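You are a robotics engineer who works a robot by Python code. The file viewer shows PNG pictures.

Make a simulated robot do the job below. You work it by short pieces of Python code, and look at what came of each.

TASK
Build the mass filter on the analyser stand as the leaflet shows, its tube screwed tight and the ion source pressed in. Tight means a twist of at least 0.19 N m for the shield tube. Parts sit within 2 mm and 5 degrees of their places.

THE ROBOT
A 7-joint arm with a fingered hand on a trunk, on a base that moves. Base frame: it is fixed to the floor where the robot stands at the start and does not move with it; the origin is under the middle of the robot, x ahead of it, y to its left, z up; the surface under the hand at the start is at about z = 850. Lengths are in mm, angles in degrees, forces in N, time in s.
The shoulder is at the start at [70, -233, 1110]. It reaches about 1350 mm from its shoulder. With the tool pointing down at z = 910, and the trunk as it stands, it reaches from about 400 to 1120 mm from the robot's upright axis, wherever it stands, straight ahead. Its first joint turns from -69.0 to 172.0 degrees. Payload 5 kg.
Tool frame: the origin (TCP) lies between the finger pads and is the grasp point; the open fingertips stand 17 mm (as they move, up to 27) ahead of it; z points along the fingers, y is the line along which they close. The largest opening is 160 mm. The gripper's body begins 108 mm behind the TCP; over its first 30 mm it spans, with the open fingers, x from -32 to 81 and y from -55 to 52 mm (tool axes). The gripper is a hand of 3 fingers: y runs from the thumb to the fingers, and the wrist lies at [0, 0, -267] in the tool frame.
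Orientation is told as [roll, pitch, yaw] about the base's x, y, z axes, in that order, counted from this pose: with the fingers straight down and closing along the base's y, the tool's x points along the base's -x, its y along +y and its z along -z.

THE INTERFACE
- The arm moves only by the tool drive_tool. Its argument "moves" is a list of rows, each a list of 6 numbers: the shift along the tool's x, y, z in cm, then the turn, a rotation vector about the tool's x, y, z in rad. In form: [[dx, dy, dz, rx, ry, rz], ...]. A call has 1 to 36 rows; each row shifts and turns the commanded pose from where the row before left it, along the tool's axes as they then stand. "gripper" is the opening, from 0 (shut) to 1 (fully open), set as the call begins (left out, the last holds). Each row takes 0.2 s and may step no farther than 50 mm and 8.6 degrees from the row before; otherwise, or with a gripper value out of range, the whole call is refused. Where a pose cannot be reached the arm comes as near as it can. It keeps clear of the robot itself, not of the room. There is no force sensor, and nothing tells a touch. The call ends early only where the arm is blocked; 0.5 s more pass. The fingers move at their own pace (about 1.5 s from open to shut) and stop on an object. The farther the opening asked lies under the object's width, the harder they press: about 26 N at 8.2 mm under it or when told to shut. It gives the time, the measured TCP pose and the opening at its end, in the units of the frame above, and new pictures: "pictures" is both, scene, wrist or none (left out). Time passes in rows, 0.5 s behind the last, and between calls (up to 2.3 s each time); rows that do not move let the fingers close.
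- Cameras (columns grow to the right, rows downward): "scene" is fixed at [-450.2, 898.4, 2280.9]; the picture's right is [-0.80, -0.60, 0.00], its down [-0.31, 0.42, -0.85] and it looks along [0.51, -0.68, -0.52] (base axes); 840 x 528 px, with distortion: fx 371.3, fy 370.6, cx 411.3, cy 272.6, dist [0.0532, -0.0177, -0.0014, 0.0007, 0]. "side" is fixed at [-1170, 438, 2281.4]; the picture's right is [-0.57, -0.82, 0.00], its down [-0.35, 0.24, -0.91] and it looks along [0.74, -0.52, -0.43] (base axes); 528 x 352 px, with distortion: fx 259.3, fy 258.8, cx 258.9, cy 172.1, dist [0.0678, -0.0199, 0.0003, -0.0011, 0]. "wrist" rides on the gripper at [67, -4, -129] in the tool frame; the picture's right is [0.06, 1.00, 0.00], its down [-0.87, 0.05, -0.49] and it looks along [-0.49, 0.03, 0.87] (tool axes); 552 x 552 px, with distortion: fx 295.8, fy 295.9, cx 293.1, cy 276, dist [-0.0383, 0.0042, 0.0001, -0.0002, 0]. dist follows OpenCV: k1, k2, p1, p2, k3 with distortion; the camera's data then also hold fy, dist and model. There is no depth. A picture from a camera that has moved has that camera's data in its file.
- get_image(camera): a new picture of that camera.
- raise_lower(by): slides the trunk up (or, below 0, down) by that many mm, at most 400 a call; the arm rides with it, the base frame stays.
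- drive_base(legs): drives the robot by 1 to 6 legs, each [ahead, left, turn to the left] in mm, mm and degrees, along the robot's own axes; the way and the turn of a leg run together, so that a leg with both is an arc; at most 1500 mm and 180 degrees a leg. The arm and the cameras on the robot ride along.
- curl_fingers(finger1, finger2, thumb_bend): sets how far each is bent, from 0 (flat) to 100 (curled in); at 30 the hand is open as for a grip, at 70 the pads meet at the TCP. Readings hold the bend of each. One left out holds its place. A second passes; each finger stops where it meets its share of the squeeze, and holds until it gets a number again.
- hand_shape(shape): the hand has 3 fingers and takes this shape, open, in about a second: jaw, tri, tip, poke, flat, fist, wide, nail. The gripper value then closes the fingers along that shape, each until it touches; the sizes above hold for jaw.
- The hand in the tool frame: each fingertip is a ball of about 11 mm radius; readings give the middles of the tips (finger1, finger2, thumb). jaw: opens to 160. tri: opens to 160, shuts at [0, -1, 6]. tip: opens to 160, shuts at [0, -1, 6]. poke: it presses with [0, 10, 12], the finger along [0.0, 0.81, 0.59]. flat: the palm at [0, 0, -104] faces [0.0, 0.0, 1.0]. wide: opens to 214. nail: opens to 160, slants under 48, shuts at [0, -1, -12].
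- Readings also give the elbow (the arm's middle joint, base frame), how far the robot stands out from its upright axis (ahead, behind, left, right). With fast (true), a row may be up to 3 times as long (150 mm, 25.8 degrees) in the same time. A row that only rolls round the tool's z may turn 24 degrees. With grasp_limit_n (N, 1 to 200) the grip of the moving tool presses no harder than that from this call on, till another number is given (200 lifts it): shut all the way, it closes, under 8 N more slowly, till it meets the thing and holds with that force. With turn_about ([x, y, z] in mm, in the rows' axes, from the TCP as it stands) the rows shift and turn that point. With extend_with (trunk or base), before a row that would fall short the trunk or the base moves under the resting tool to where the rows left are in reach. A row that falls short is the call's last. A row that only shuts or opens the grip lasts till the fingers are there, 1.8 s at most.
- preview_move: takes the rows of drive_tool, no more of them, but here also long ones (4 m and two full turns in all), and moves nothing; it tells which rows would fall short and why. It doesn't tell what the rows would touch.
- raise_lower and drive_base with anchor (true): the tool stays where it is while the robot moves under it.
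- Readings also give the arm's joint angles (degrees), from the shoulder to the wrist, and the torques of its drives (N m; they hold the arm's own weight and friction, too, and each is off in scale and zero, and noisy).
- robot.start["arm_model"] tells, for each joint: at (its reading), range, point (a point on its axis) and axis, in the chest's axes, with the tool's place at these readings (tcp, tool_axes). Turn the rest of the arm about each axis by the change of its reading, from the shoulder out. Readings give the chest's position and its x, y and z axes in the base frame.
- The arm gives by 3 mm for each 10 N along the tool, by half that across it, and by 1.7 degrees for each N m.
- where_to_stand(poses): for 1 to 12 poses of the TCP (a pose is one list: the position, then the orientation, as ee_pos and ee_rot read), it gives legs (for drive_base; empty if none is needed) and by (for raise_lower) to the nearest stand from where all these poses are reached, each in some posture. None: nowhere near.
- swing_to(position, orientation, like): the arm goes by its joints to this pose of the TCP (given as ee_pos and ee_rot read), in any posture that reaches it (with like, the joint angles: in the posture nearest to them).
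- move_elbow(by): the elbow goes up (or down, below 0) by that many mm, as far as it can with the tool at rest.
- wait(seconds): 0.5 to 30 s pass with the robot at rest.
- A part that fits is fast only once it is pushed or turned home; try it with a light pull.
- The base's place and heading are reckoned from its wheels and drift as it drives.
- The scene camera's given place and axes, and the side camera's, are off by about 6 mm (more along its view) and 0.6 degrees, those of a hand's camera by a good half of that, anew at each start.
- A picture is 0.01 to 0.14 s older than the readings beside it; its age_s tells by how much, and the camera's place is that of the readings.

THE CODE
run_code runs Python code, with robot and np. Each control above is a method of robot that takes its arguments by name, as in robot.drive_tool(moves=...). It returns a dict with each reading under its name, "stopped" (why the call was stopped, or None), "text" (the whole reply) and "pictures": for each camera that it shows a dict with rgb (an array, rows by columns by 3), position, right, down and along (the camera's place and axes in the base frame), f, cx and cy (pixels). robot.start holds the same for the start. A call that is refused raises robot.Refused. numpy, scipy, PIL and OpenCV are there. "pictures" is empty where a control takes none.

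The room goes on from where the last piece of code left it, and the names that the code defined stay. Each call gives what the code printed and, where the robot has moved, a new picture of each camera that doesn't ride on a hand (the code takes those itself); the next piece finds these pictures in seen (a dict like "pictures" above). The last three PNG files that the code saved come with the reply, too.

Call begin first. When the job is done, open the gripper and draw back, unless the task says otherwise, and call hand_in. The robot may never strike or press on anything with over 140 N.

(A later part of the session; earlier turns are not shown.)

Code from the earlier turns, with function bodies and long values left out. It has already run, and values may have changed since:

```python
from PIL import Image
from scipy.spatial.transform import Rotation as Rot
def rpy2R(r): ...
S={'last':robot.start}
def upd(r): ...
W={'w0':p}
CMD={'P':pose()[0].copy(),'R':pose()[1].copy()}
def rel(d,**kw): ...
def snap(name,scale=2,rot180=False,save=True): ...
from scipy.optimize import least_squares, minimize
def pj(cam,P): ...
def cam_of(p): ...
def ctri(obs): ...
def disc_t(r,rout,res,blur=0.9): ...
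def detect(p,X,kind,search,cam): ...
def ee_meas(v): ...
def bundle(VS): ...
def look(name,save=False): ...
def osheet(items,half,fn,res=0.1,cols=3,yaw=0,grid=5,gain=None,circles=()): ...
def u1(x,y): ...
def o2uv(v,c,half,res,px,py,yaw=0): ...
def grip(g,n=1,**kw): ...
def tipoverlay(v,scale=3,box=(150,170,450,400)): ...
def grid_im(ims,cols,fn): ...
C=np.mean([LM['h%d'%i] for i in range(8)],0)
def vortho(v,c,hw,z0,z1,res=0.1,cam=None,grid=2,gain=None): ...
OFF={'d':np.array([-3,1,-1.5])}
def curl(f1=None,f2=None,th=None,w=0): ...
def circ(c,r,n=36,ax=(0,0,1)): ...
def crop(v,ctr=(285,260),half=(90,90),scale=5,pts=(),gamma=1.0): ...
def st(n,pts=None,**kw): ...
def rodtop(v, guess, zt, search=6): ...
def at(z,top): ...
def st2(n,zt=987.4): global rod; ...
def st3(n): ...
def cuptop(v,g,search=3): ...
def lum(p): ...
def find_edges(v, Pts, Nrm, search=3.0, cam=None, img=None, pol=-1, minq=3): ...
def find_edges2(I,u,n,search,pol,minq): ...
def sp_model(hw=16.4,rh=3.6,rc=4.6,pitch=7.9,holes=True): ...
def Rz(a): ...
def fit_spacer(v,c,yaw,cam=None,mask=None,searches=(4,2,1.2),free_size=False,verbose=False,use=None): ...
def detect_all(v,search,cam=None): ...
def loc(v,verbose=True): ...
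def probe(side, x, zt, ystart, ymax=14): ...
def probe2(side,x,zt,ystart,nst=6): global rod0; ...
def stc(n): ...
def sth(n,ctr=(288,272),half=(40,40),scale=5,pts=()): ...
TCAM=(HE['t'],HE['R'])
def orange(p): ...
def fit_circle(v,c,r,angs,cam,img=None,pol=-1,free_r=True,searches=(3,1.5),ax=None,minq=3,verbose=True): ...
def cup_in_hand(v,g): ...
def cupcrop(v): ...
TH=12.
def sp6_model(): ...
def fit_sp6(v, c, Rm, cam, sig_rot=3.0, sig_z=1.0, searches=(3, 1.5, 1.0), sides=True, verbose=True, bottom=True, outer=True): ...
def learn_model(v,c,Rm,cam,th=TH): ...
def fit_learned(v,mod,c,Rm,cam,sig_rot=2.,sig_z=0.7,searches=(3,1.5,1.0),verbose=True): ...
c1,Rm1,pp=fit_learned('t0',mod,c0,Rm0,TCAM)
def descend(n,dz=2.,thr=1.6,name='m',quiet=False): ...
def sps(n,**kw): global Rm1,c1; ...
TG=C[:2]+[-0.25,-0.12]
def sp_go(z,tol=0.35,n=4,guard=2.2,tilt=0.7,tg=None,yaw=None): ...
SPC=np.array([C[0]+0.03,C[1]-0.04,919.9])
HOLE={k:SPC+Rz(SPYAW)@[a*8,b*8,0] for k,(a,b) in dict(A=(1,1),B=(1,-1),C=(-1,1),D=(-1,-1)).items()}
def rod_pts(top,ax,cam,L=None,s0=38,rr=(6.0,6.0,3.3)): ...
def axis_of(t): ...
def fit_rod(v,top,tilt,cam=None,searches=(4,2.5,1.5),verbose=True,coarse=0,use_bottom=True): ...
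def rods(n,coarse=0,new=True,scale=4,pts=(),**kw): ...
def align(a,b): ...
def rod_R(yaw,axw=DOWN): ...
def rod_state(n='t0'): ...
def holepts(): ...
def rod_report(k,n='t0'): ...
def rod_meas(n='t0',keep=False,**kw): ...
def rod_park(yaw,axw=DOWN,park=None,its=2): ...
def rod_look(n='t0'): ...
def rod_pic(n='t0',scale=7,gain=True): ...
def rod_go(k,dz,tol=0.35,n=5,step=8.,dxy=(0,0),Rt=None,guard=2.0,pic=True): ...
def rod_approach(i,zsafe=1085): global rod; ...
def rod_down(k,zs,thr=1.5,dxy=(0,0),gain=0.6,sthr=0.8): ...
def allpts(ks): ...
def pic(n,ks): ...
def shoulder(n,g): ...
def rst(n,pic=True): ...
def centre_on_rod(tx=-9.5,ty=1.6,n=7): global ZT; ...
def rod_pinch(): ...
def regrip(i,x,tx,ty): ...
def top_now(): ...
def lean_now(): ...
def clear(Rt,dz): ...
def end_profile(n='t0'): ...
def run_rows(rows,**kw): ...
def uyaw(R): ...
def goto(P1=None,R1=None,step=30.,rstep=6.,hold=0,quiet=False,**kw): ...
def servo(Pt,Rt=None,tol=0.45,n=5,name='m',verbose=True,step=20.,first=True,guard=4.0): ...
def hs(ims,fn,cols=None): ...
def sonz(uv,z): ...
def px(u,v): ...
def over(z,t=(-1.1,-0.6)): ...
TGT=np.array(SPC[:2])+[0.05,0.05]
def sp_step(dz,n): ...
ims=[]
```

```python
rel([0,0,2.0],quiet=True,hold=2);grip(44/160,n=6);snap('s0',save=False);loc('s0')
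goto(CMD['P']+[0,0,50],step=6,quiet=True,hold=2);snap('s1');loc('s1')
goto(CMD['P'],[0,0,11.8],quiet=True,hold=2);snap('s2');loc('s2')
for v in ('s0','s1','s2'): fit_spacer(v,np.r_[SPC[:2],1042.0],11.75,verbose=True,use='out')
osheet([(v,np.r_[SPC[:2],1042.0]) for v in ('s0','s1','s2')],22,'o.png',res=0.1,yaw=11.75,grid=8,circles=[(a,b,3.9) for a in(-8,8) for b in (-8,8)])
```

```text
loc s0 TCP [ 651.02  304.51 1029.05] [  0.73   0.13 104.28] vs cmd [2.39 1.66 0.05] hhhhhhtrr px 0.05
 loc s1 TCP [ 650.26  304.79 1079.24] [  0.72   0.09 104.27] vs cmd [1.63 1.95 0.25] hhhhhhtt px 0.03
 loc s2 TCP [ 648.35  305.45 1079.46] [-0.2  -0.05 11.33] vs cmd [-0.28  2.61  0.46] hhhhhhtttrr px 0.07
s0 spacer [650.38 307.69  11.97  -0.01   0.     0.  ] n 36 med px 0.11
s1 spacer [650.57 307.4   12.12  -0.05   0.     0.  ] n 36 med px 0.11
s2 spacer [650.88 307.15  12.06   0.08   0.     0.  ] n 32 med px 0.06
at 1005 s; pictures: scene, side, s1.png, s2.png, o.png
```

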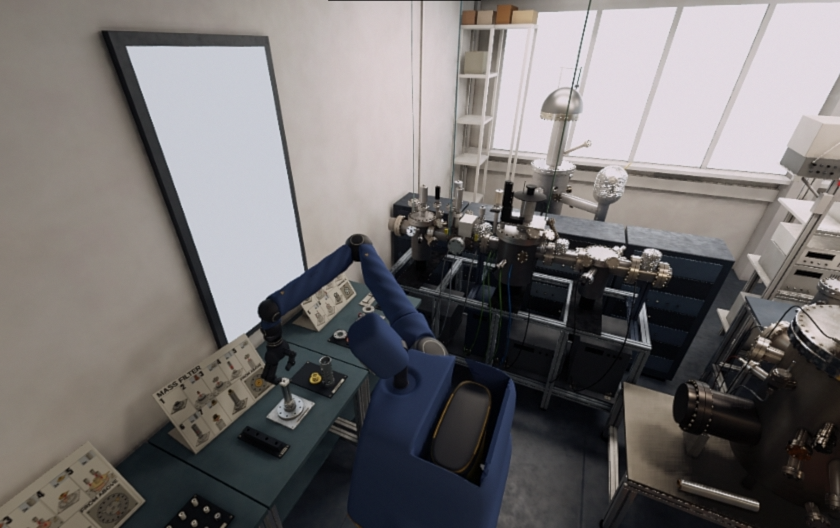

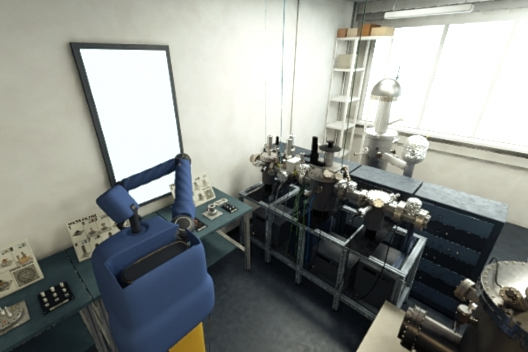

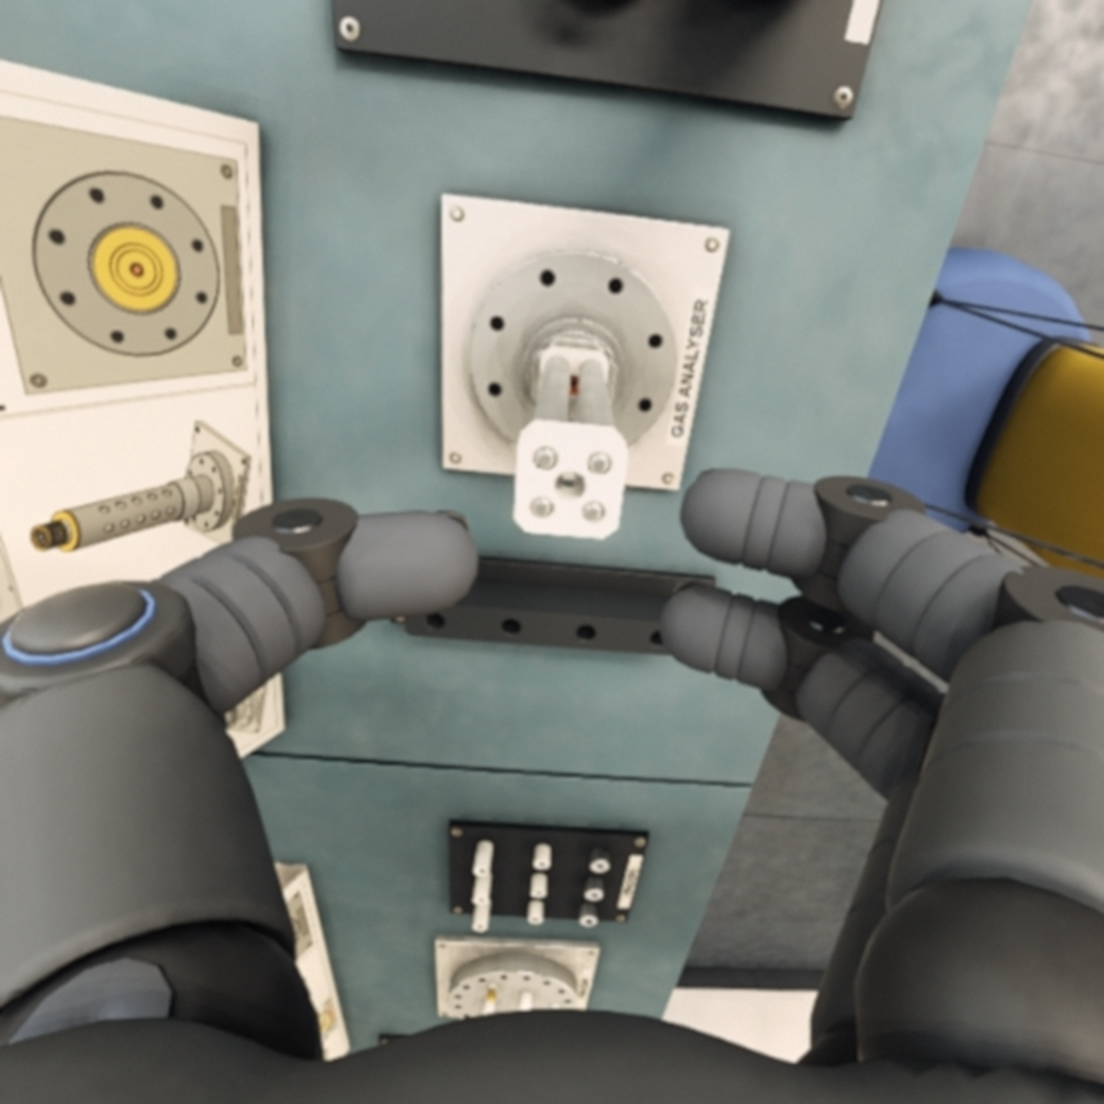

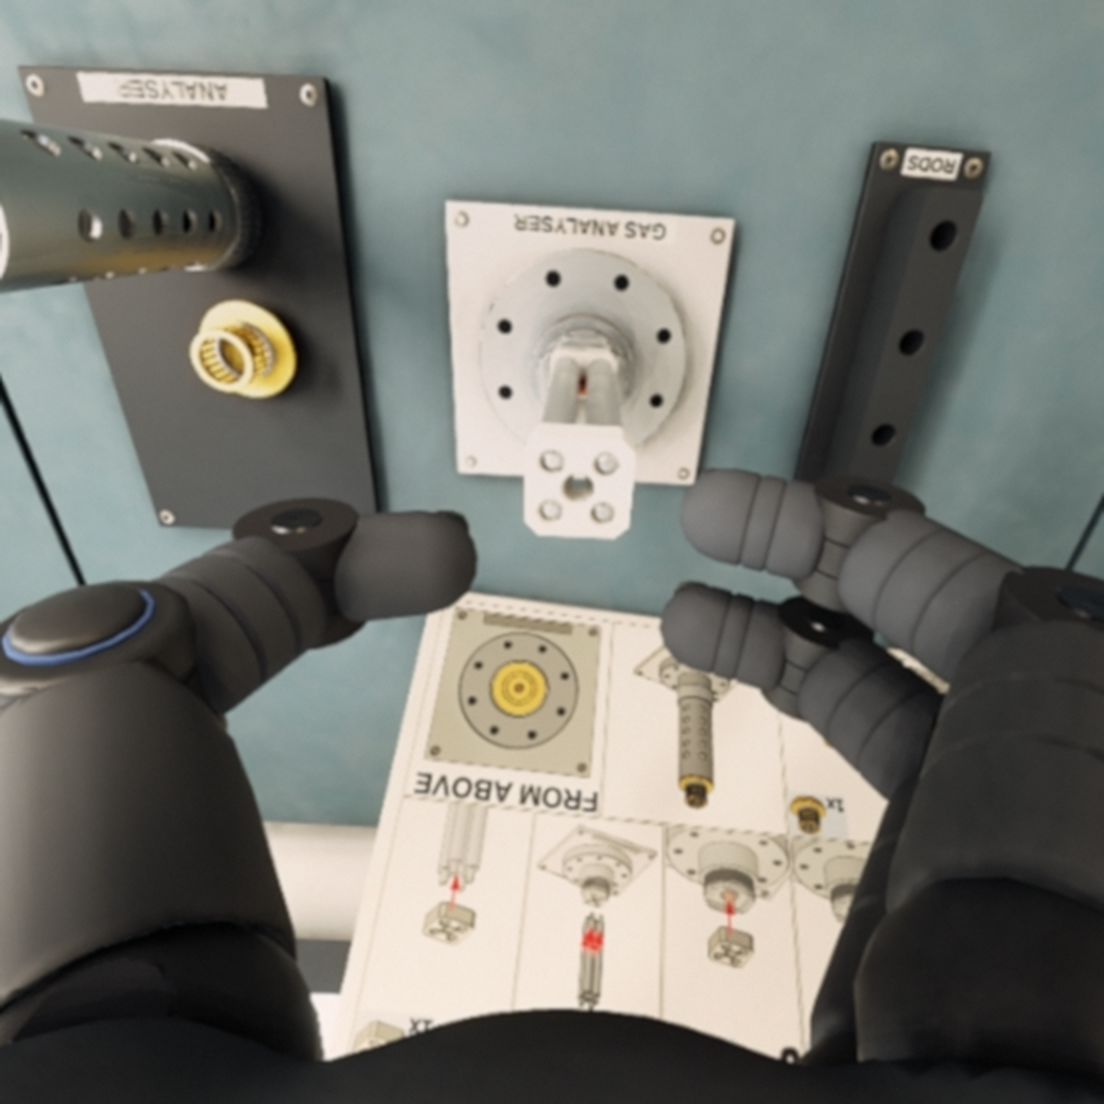

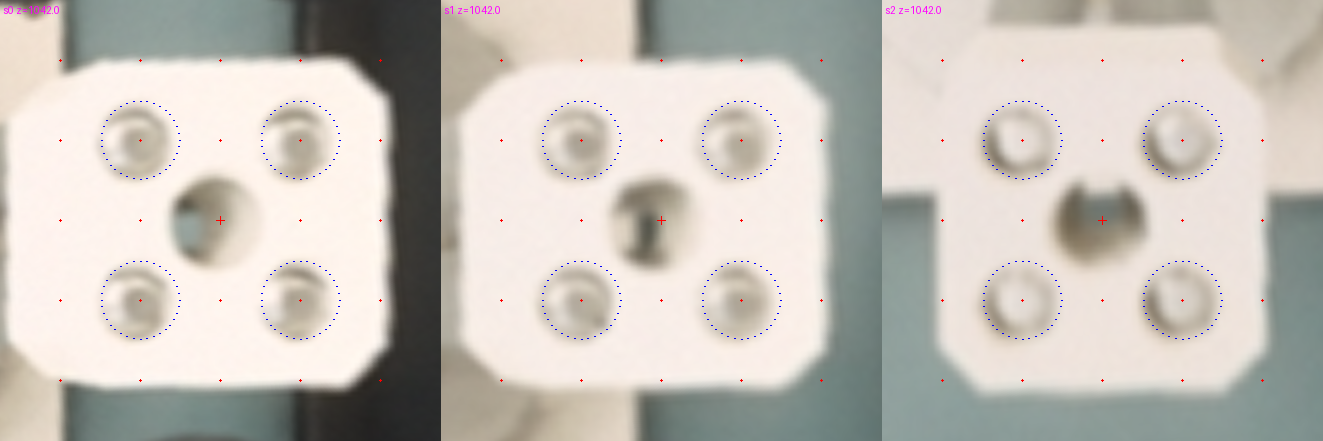

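```python
OFF['d']=np.array([0.8,2.2,0.2])
goto([650,300,1130],[0,0,11.8],quiet=True)
r=upd(robot.hand_shape(shape='jaw'));print(r['fingertips'],r['width'])
TB=np.array([623.8,98.8])
for i,(yaw,z) in enumerate([(11.8,1075),(101.8,1075),(180,1075)]):
    goto(np.r_[TB,z]-OFF['d'] if i else np.r_[TB,1130]-OFF['d'],[0,0,yaw],quiet=True)
    goto(np.r_[TB,z]-OFF['d'],quiet=True,hold=2);snap('u%d'%i);loc('u%d'%i)
```

```text
[[14.8, 86.7, 7.9], [-14.6, 85.5, 7.2], [-0.2, -90.3, 5.1]] 157.3
 loc u0 TCP [ 624.01   98.62 1076.63] [-0.2   0.01 11.47] vs cmd [1.01 2.02 1.83] hhhhhtttt px 0.05
 loc u1 TCP [ 623.4    97.91 1074.3 ] [ -0.18  -0.16 101.65] vs cmd [ 0.4   1.31 -0.5 ] hhhhhhtttr px 0.07
 loc u2 TCP [ 624.25   99.2  1074.66] [ -0.03  -0.23 179.93] vs cmd [ 1.25  2.6  -0.14] hhhhhhtr px 0.06
at 1019 s; pictures: scene, side, u0.png, u1.png, u2.png
```

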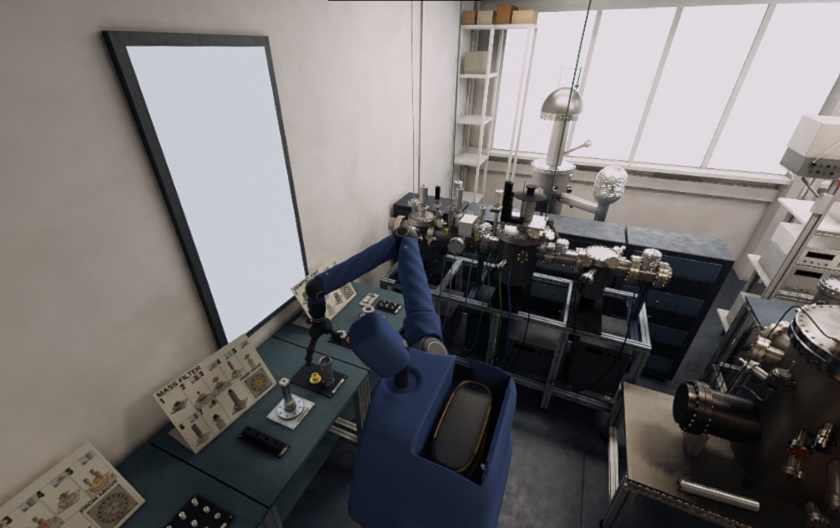

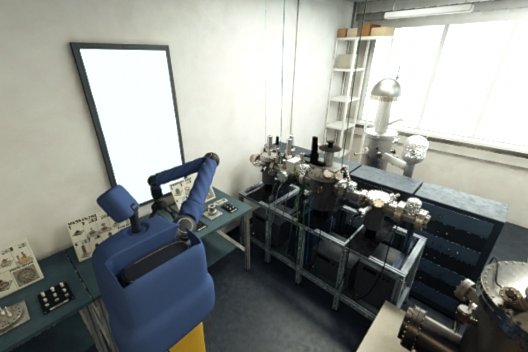

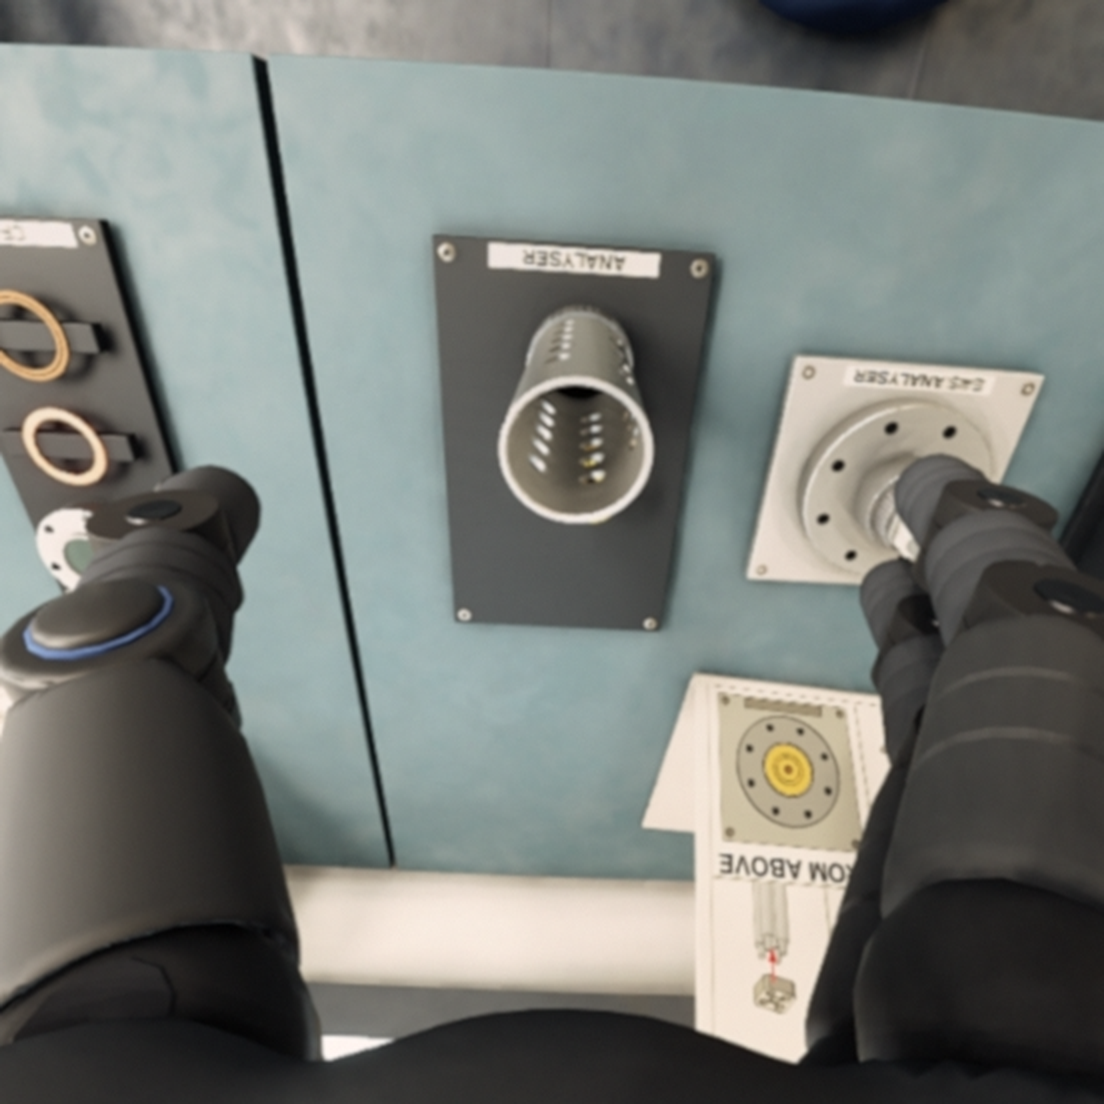

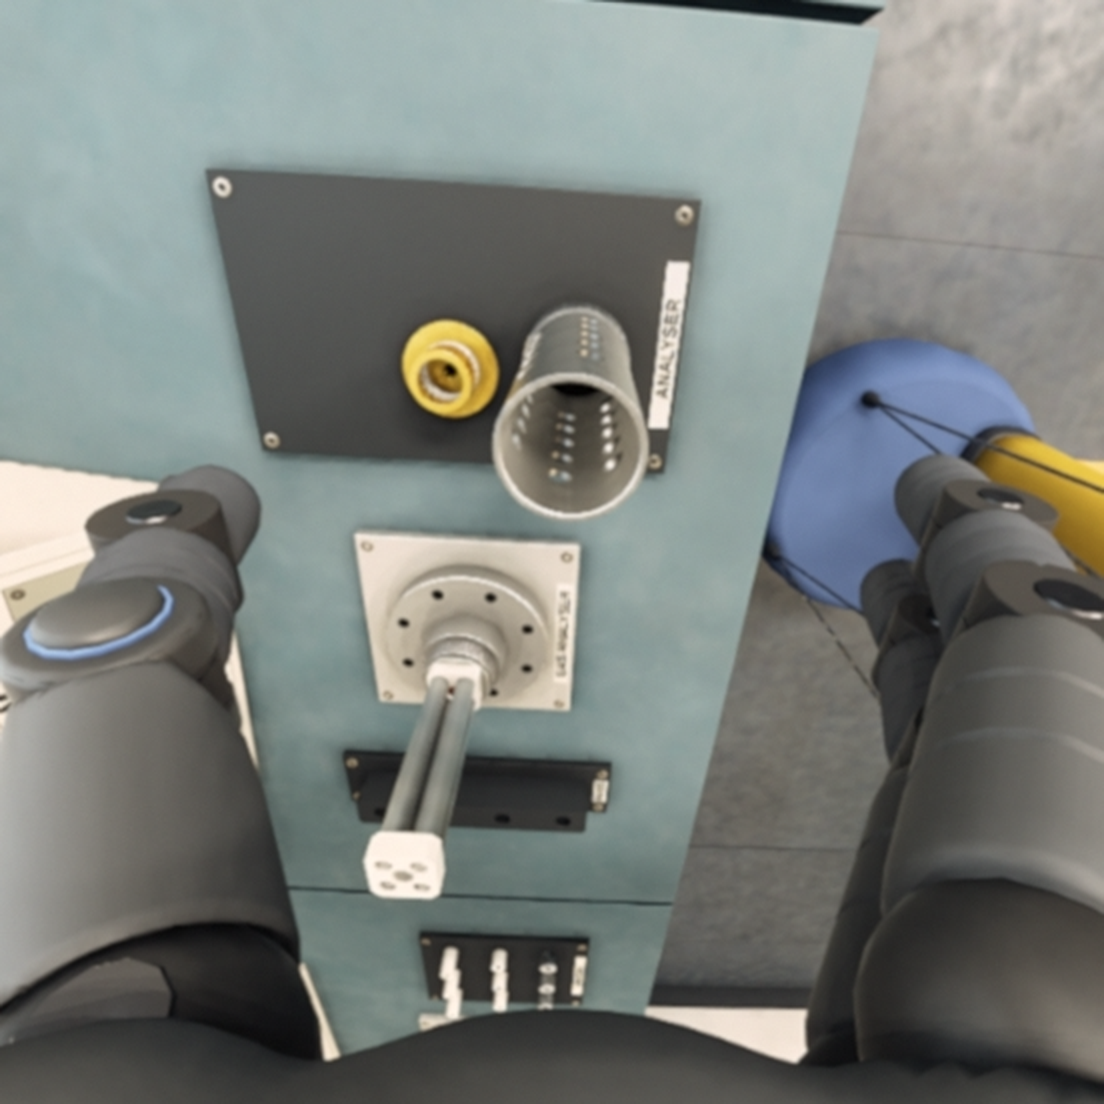

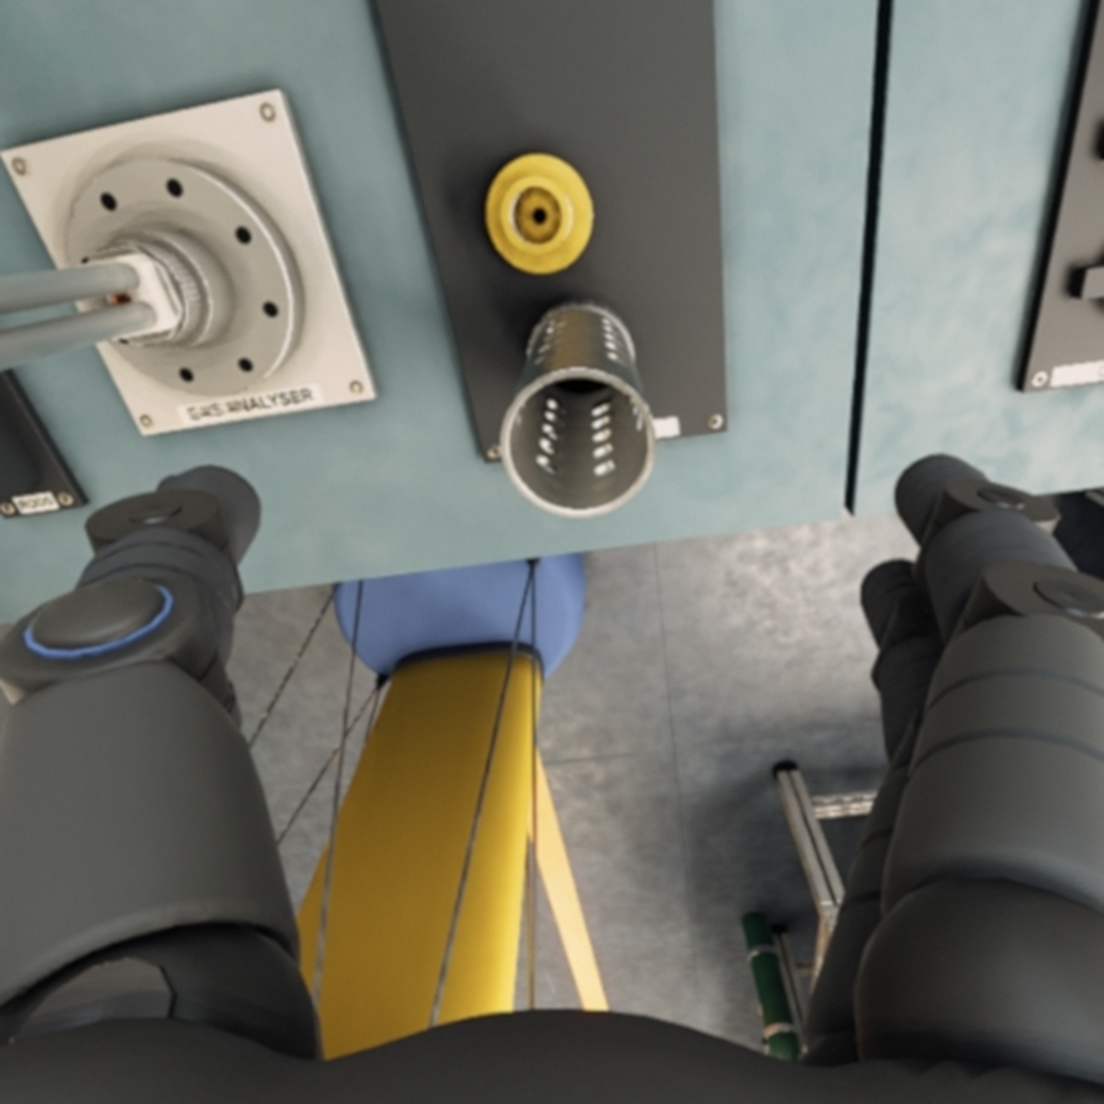

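```python
from scipy.ndimage import map_coordinates,gaussian_filter
def ridge(v,Pts,Nrm,search,cam,img=None):
    I=lum(W[v]) if img is None else img
    u=pj(cam,Pts);n=pj(cam,Pts+0.2*Nrm)-u;n/=np.linalg.norm(n,axis=1)[:,None]
    s=np.arange(-search-2.5,search+2.51,0.1);Q=u[:,None,:]+s[None,:,None]*n[:,None,:]
    pr=map_coordinates(I,[Q[...,1],Q[...,0]],order=3,mode='nearest');k=25
    sc=np.minimum(pr[:,k:-k]-pr[:,:-2*k],pr[:,k:-k]-pr[:,2*k:])*0.5+0.25*(2*pr[:,k:-k]-pr[:,:-2*k]-pr[:,2*k:])
    j=sc.argmax(1);q=u+s[k:-k][j][:,None]*n;b=sc.max(1);ok=(b>8)&(j>0)&(j<sc.shape[1]-1)
    return q,n,ok,b
def fit_rim(views,c,r,cams=None,searches=(6,3,1.5),fix_r=False,sz=None,verbose=True,ax=np.eye(3)):
    x=np.r_[c,r];th=np.radians(np.arange(0,360,6));N=np.c_[np.cos(th),np.sin(th),0*th]@ax.T
    cams=cams or [cam_of(W[v]) for v in views]
    for s in searches:
        E=[ridge(v,x[:3]+x[3]*N,N,s,cam) for v,cam in zip(views,cams)]
        def f(x): return np.concatenate([((pj(cam,x[:3]+x[3]*N)-q)*n).sum(1)[ok]/.2 for (q,n,ok,b),cam in zip(E,cams)]+[[(x[3]-r)/(0.002 if fix_r else 5)],[(x[2]-c[2])/(sz or 50)]])
        o=least_squares(f,x,loss='cauchy');x=o.x
    if verbose:print(views,'rim',x,'n',len(o.fun)-2,'px',np.round(np.median(np.abs(o.fun))*.2,2))
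    return x
xr=fit_rim(['u0','u1','u2'],[623.8,98.8,1012],25.2)
for v in ('u0','u1','u2'):fit_rim([v],xr[:3],xr[3],fix_r=True,sz=0.01)
osheet([(v,xr[:3]) for v in ('u0','u1','u2')],30,'o.png',res=0.12,grid=0,circles=[23.5,26.5])
hs([crop(v,ctr=(290,205),half=(55,65),scale=5,pts=[circ(np.r_[xr[:2],856.1],28.5,72),circ(np.r_[xr[:2],872],28.5,72)]) for v in ('u0','u1','u2')],'c.png')
```

```text
['u0', 'u1', 'u2'] rim [ 625.56   98.27 1011.48   24.73] n 175 px 0.21
['u0'] rim [ 625.66   98.63 1011.49   24.73] n 60 px 0.19
['u1'] rim [ 625.49   98.2  1011.48   24.73] n 59 px 0.11
['u2'] rim [ 625.55   98.03 1011.48   24.73] n 57 px 0.17
at 1019 s; pictures: o.png, c.png
```

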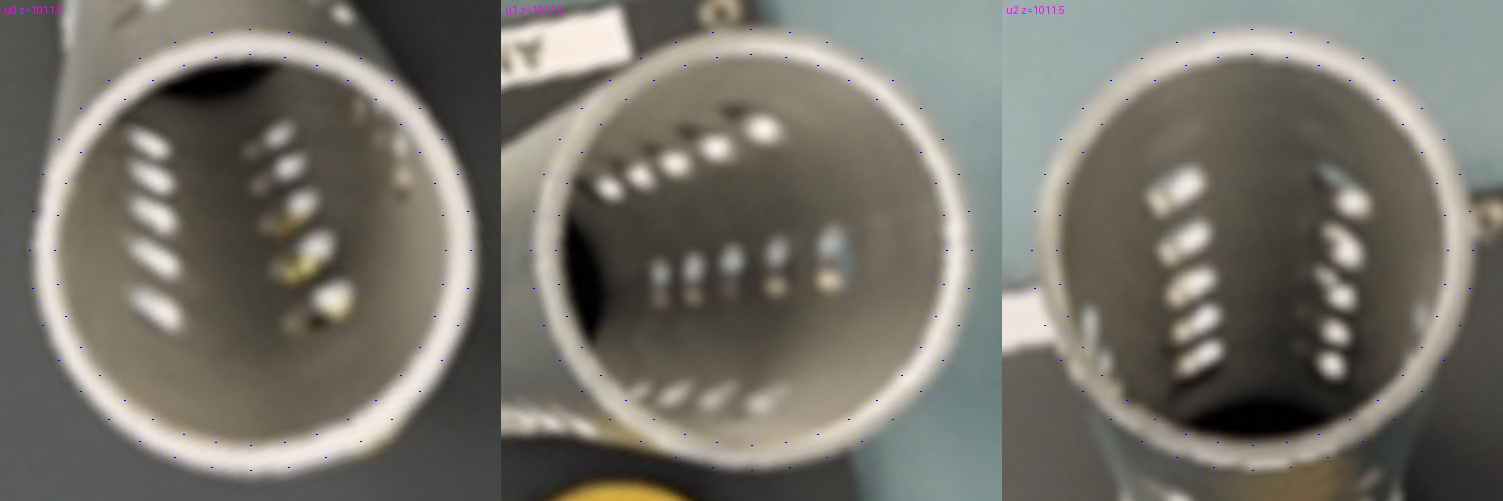

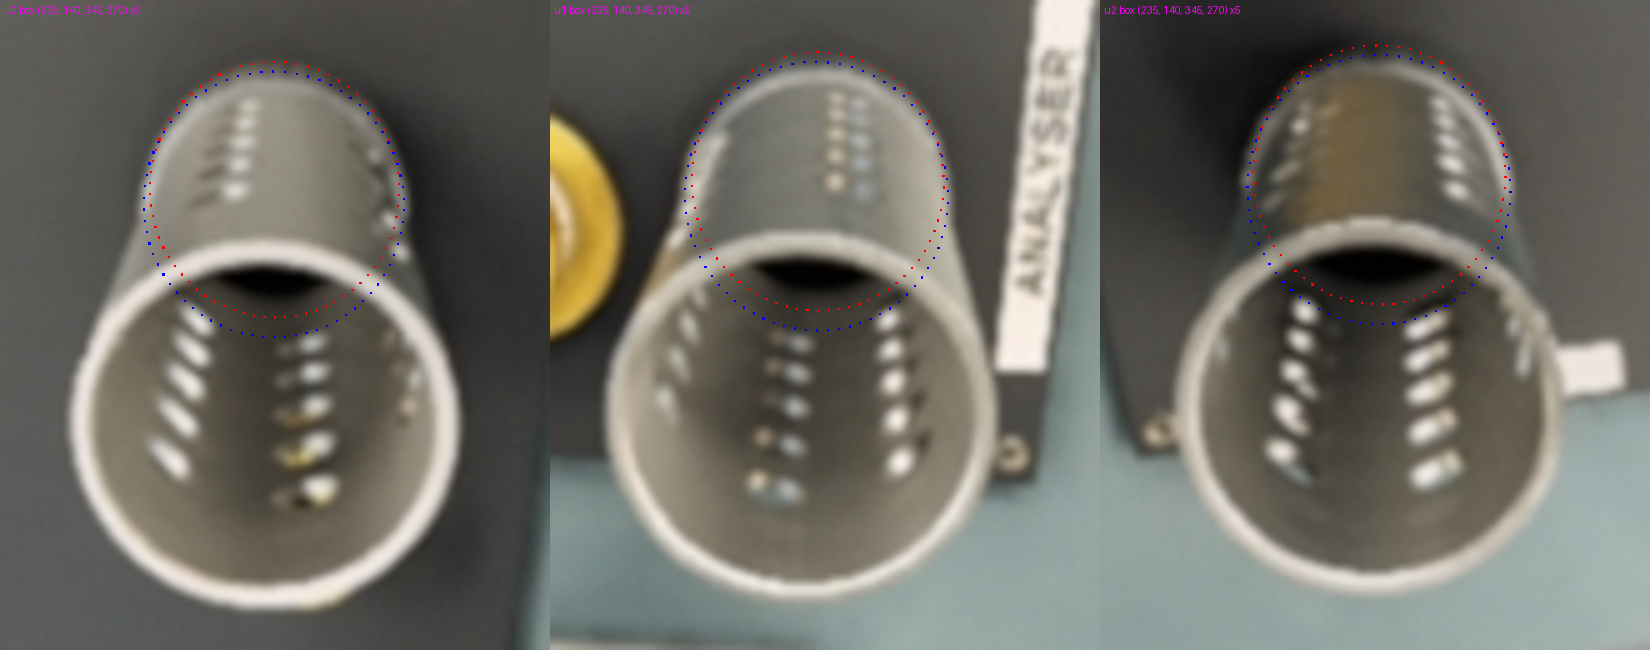

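```python
TB=xr[:2].copy();TL=155.6
Rt_=rpy2R([0.05,0.2,190]);Rtrue=rpy2R([0,0,190]);tc=np.array([-0.8,1.2,0])
OFF['d']=np.array([1.2,2.5,-0.1])
goto(np.r_[TB,1050]-Rtrue@tc-OFF['d'],Rt_,quiet=True,gripper=80/160,hold=4)
servo(np.r_[TB,1010]-Rtrue@tc,step=10,name='u3')
P,R=servo(np.r_[TB,985]-Rtrue@tc,step=8,name='u4',tol=0.4)
ct=R.T@(xr[:3]-P);print('rim in tool',ct);x=fit_rim(['u4'],ct,24.73,cams=[TCAM],fix_r=True,searches=(4,2,1.5))
print(S['last']['fingertips'],S['last']['joint angles'],S['last']['joint torques'])
Image.fromarray(W['u4']['rgb']).resize((1104,1104),Image.LANCZOS).save('u4.png')
```

```text
servo u3 1 err [ 0.18 -0.12 -0.26] rpy [  -0.06    0.11 -170.47] off [0.27 1.66 0.83] hhhhht
servo u4 1 err [0.21 0.28 0.02] rpy [  -0.03    0.18 -170.42] off [ 1.52  2.19 -0.  ] hhhhht
rim in tool [ -0.96   1.43 -26.46]
['u4'] rim [ -1.5    2.06 -26.74  24.73] n 49 px 0.17
[[15.3, 50.0, 5.5], [-14.9, 50.4, 6.4], [-0.2, -52.0, 5.0]] [118.3, 55.7, -129.7, 121.1, -68.8, 5.1, -116.7] [23.35, -18.67, 21.06, -0.67, -0.19, 0.36, 0.2]
at 1025 s; pictures: scene, side, u4.png
```

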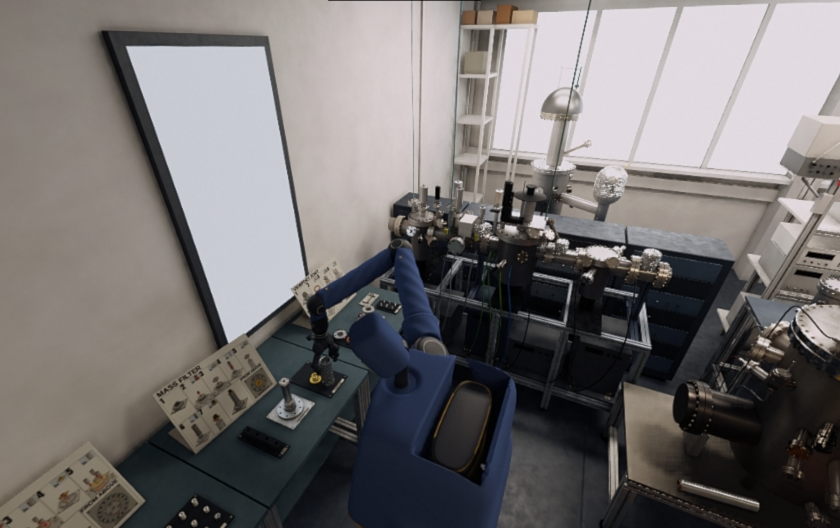

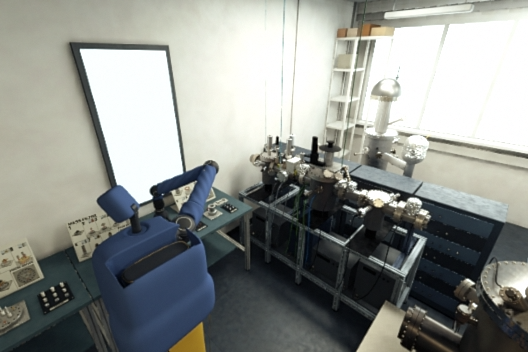

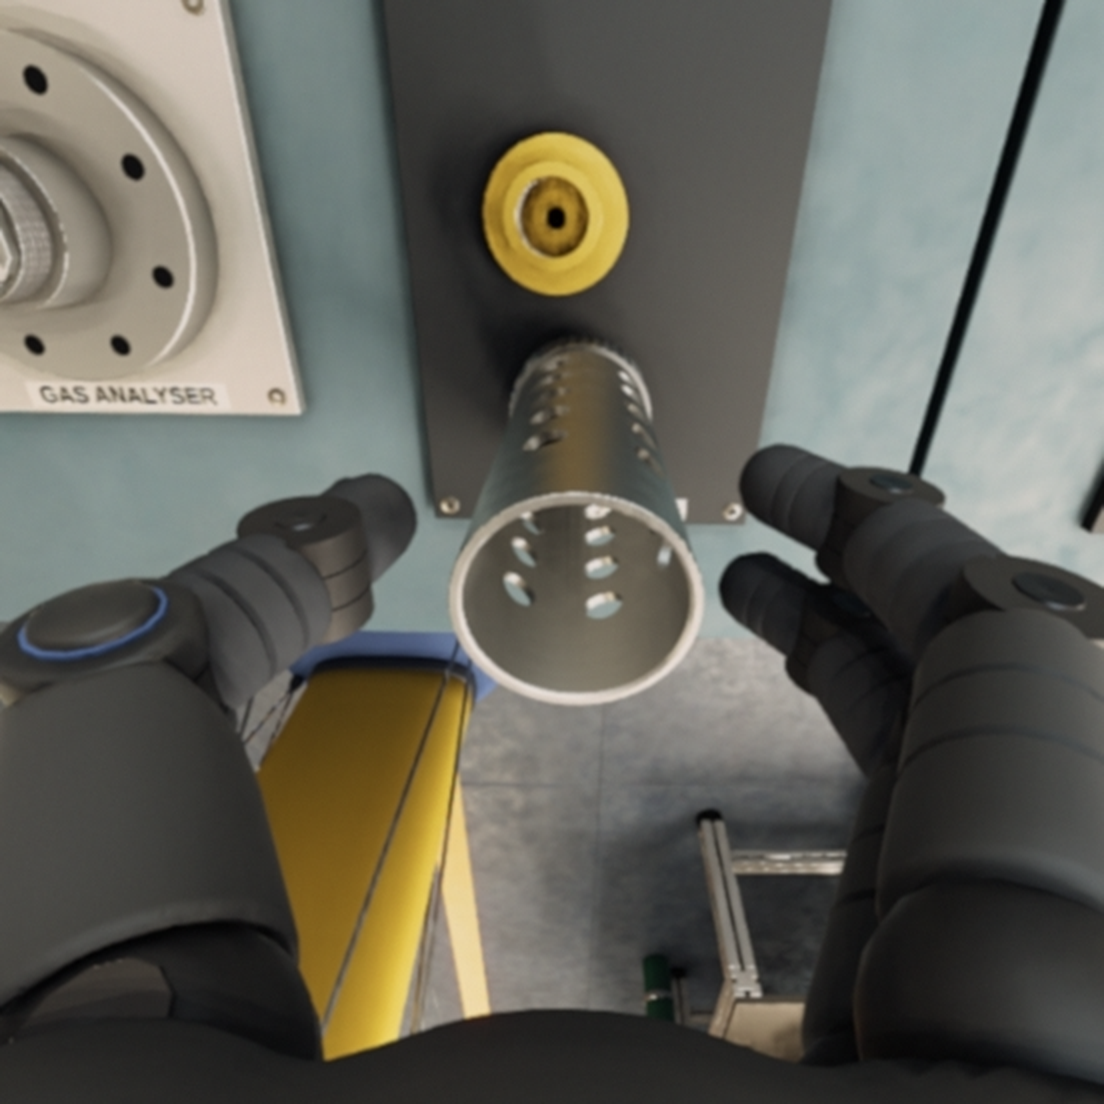

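```python
goto(CMD['P']+CMD['R']@[-0.6,0.8,0],quiet=True,hold=2,gripper=62/160);snap('u5',save=False);P5,R5=loc('u5')
x5=fit_rim(['u5'],x[:3],24.73,cams=[TCAM],fix_r=True,searches=(4,2,1.5))
grip(0.0,n=8,grasp_limit_n=8);print(S['last']['width'],S['last']['fingertips']);snap('u6',save=False);loc('u6');x6=fit_rim(['u6'],x5[:3],24.73,cams=[TCAM],fix_r=True,searches=(4,2,1.5))
grip(0.0,n=6,grasp_limit_n=200);print(S['last']['width'],S['last']['fingertips']);snap('u7');loc('u7');x7=fit_rim(['u7'],x6[:3],24.73,cams=[TCAM],fix_r=True,searches=(4,2,1.5))
print(S['last']['joint torques'])
hs([crop(v,ctr=(290,200),half=(50,45),scale=5,gamma=.7) for v in ('u5','u6','u7')],'c.png')
```

```text
loc u5 TCP [624.98  98.99 984.75] [  -0.06    0.18 -170.47] vs cmd [ 0.61  2.21 -0.28] hhhhh px 0.07
['u5'] rim [ -0.21   1.4  -26.93  24.73] n 50 px 0.23
43.7 [[14.2, 32.1, 6.7], [-15.1, 31.3, 6.4], [0.4, -35.1, 4.4]]
 loc u6 TCP [624.9   99.17 984.53] [  -0.1     0.18 -170.45] vs cmd [ 0.53  2.38 -0.5 ] hhhhh px 0.06
['u6'] rim [ -0.14   1.91 -27.08  24.73] n 47 px 0.18
43.5 [[14.6, 31.0, 6.7], [-14.3, 29.9, 6.5], [0.3, -33.3, 3.7]]
 loc u7 TCP [624.95  99.07 984.23] [  -0.05    0.2  -170.46] vs cmd [ 0.58  2.28 -0.8 ] hhhhh px 0.08
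['u7'] rim [ -0.08   2.63 -27.56  24.73] n 51 px 0.12
[24.85, -18.79, 22.11, -1.05, -0.31, 0.21, 0.19]
at 1030 s; pictures: scene, side, u7.png, c.png
```

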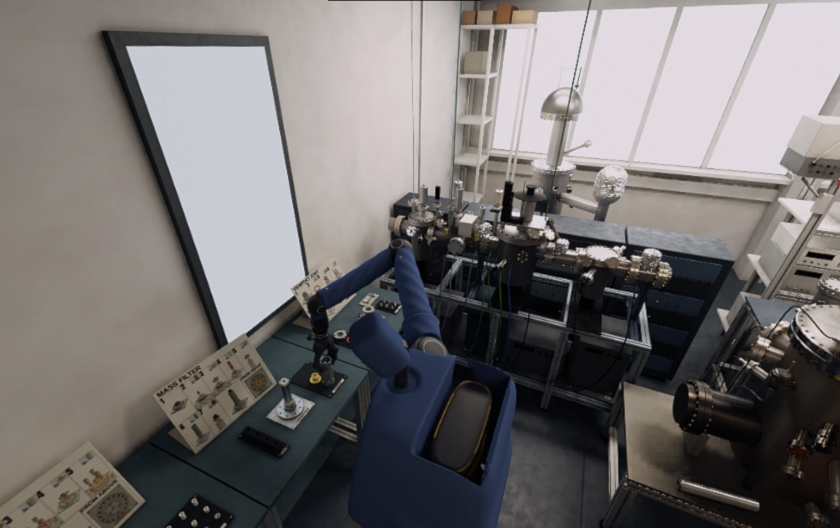

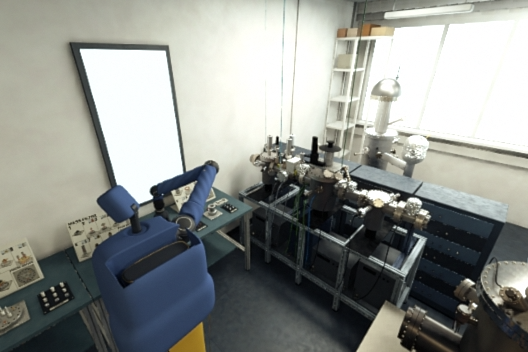

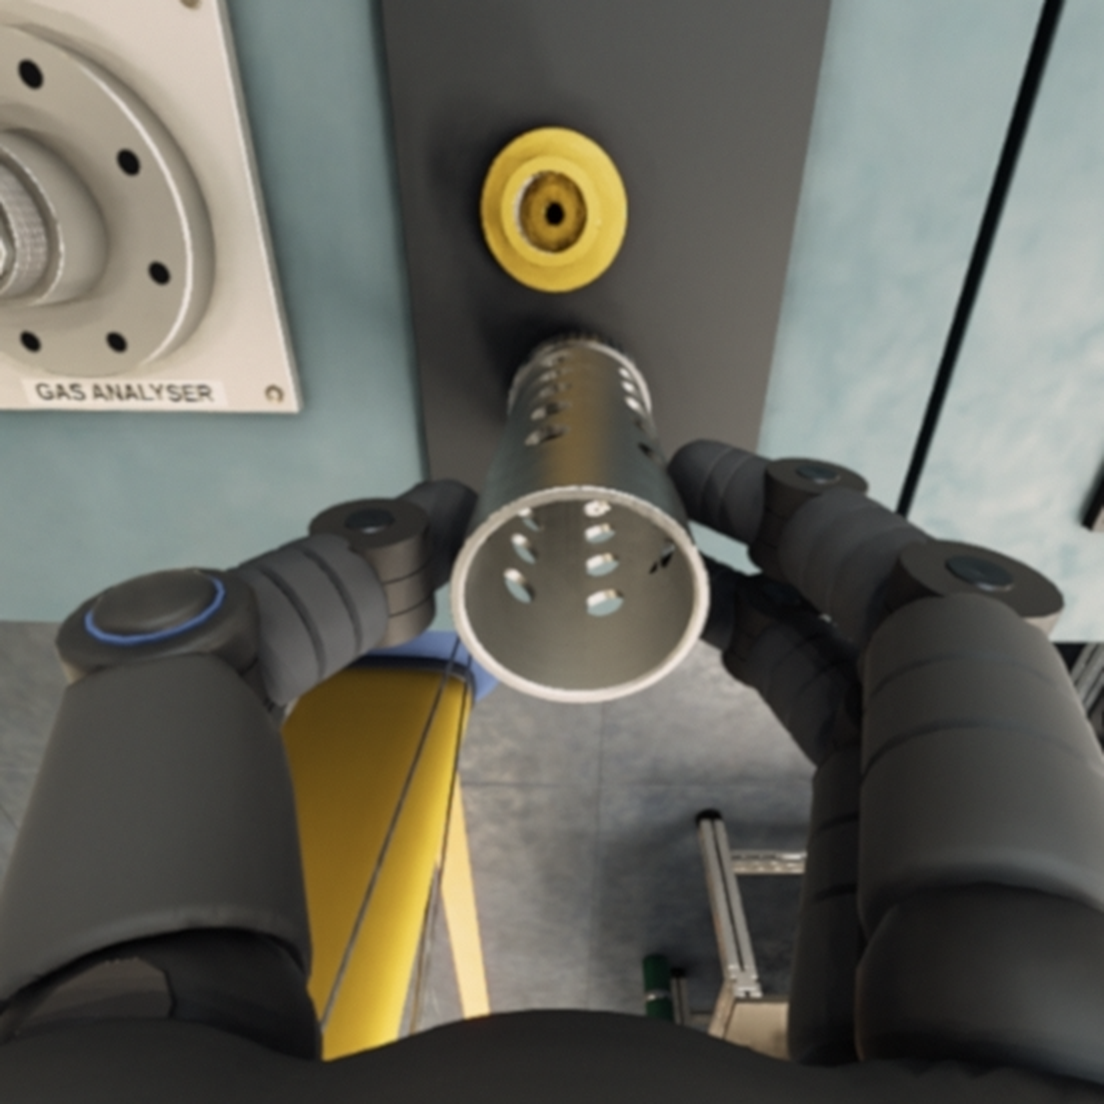

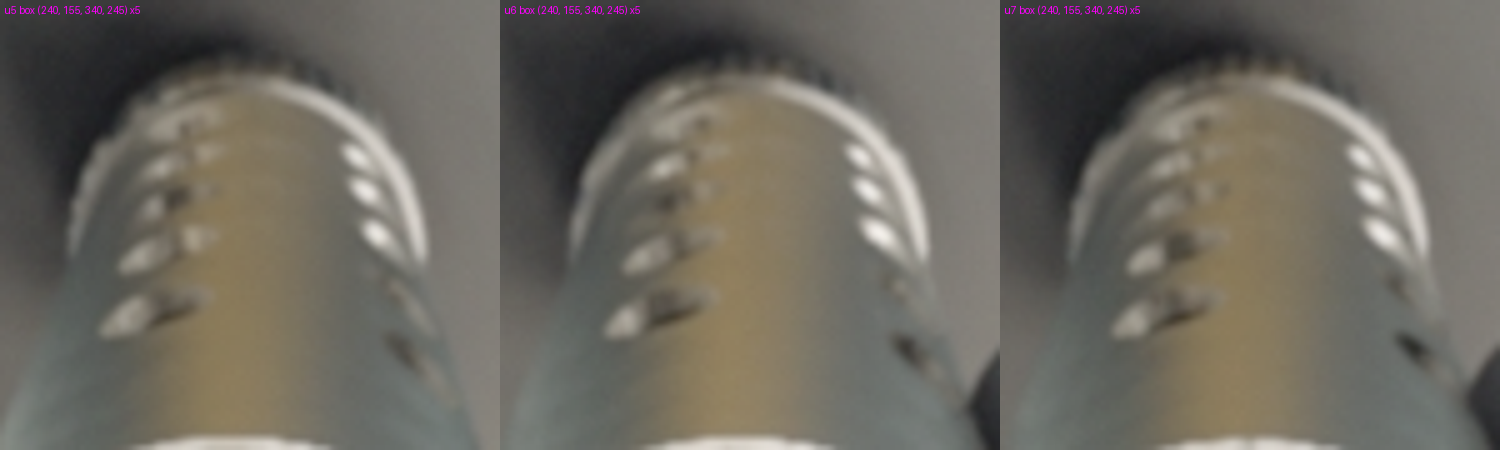

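```python
ANG=np.radians(np.arange(-85,86,5));NN=np.c_[np.cos(ANG),np.sin(ANG),0*ANG]
def ring_fit(v,c,r,free=(0,1),searches=(3,1.5),verbose=False):
    x=np.r_[c,r].astype(float);fr=list(free)
    for s in searches:
        q,n,ok,b=ridge(v,x[:3]+x[3]*NN,NN,s,TCAM);ok=ok&(b>10)
        def f(y):
            z=x.copy();z[fr]=y;return ((pj(TCAM,z[:3]+z[3]*NN)-q)*n).sum(1)[ok]/.25
        o=least_squares(f,x[fr],loss='cauchy');x[fr]=o.x
    if verbose:print(v,'ring',x,'n',ok.sum(),''.join('x' if k else '.' for k in ok),'px',np.round(np.median(np.abs(o.fun))*.25,2))
    return x
dn=R5.T@[0,0,-1.]
for L in (134,137,140):ring_fit('u5',x5[:3]+L*dn,27.3,free=(2,3),verbose=True)
rr=ring_fit('u5',x5[:3]+137*dn,27.3,free=(2,3));LR=rr[2]-x5[2];RR_=rr[3];print(LR,RR_)
TU={'top':x7[:3].copy(),'ring':rr[:3].copy()}
def tube(v,new=True,verbose=True,searches=(3,1.5)):
    if new:snap(v,save=False);loc(v,False)
    P,R=W[v]['tcp'];t=fit_rim([v],TU['top'],24.73,cams=[TCAM],fix_r=True,searches=(3,1.5),verbose=False)[:3]
    g=ring_fit(v,np.r_[TU['ring'][:2],t[2]+LR],RR_,searches=searches)[:3];ax=(g-t)/np.linalg.norm(g-t);TU.update(top=t,ring=g,ax=ax,bot=t+TL*ax)
    B=P+R@TU['bot'];T=P+R@t;TU.update(B=B,T=T)
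    ims.append(crop(v,ctr=(290,200),half=(60,55),scale=4,gamma=.8,pts=[P+(g+RR_*NN)@R.T]))
    if verbose:print(v,'tool top',t,'bot',TU['bot'],'| world top',T-[C[0],C[1],0],'bot',B-[C[0],C[1],0],'w',S['last']['width'],'lag',P-CMD['P']-OFF['d'])
    return P,R
ims=[]
for v in ('u5','u6','u7'):tube(v,False)
rel([0,0,15],step=4,quiet=True,hold=2);tube('u8');print(S['last']['joint torques'])
hs(ims,'c.png')
```

```text
u5 ring [ -0.62   1.54 109.56  26.5 ] n 19 .......x.........xxxxxxxxxxxxxxxxxx px 0.12
u5 ring [ -0.63   1.55 109.71  26.49] n 19 .......x.........xxxxxxxxxxxxxxxxxx px 0.09
u5 ring [ -0.64   1.55 109.63  26.51] n 19 .......x.........xxxxxxxxxxxxxxxxxx px 0.11
136.6406643764728 26.488170825467243
u5 tool top [  1.37   1.73 -28.52] bot [ -0.42   1.19 127.07] | world top [ -23.6  -209.67 1013.27] bot [ -25.01 -209.2   857.68] w 43.5 lag [-0.54  0.17 -0.46]
u6 tool top [  1.01   2.15 -28.31] bot [ -0.28   1.52 127.29] | world top [ -23.96 -209.99 1012.84] bot [ -24.9  -209.22  857.24] w 43.5 lag [-0.62  0.34 -0.68]
u7 tool top [ -0.08   2.62 -27.53] bot [ -0.31   1.52 128.07] | world top [ -24.92 -210.71 1011.75] bot [ -24.81 -209.44  856.16] w 43.5 lag [-0.56  0.24 -0.98]
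u8 tool top [  0.11   2.67 -27.4 ] bot [ -1.08   1.5  128.19] | world top [ -24.12 -211.43 1028.02] bot [ -25.18 -210.2   872.43] w 43.2 lag [ 0.   -0.45  0.41]
[24.92, -19.61, 24.28, -1.95, 0.03, 0.4, 0.17]
at 1031 s; pictures: scene, side, c.png
```

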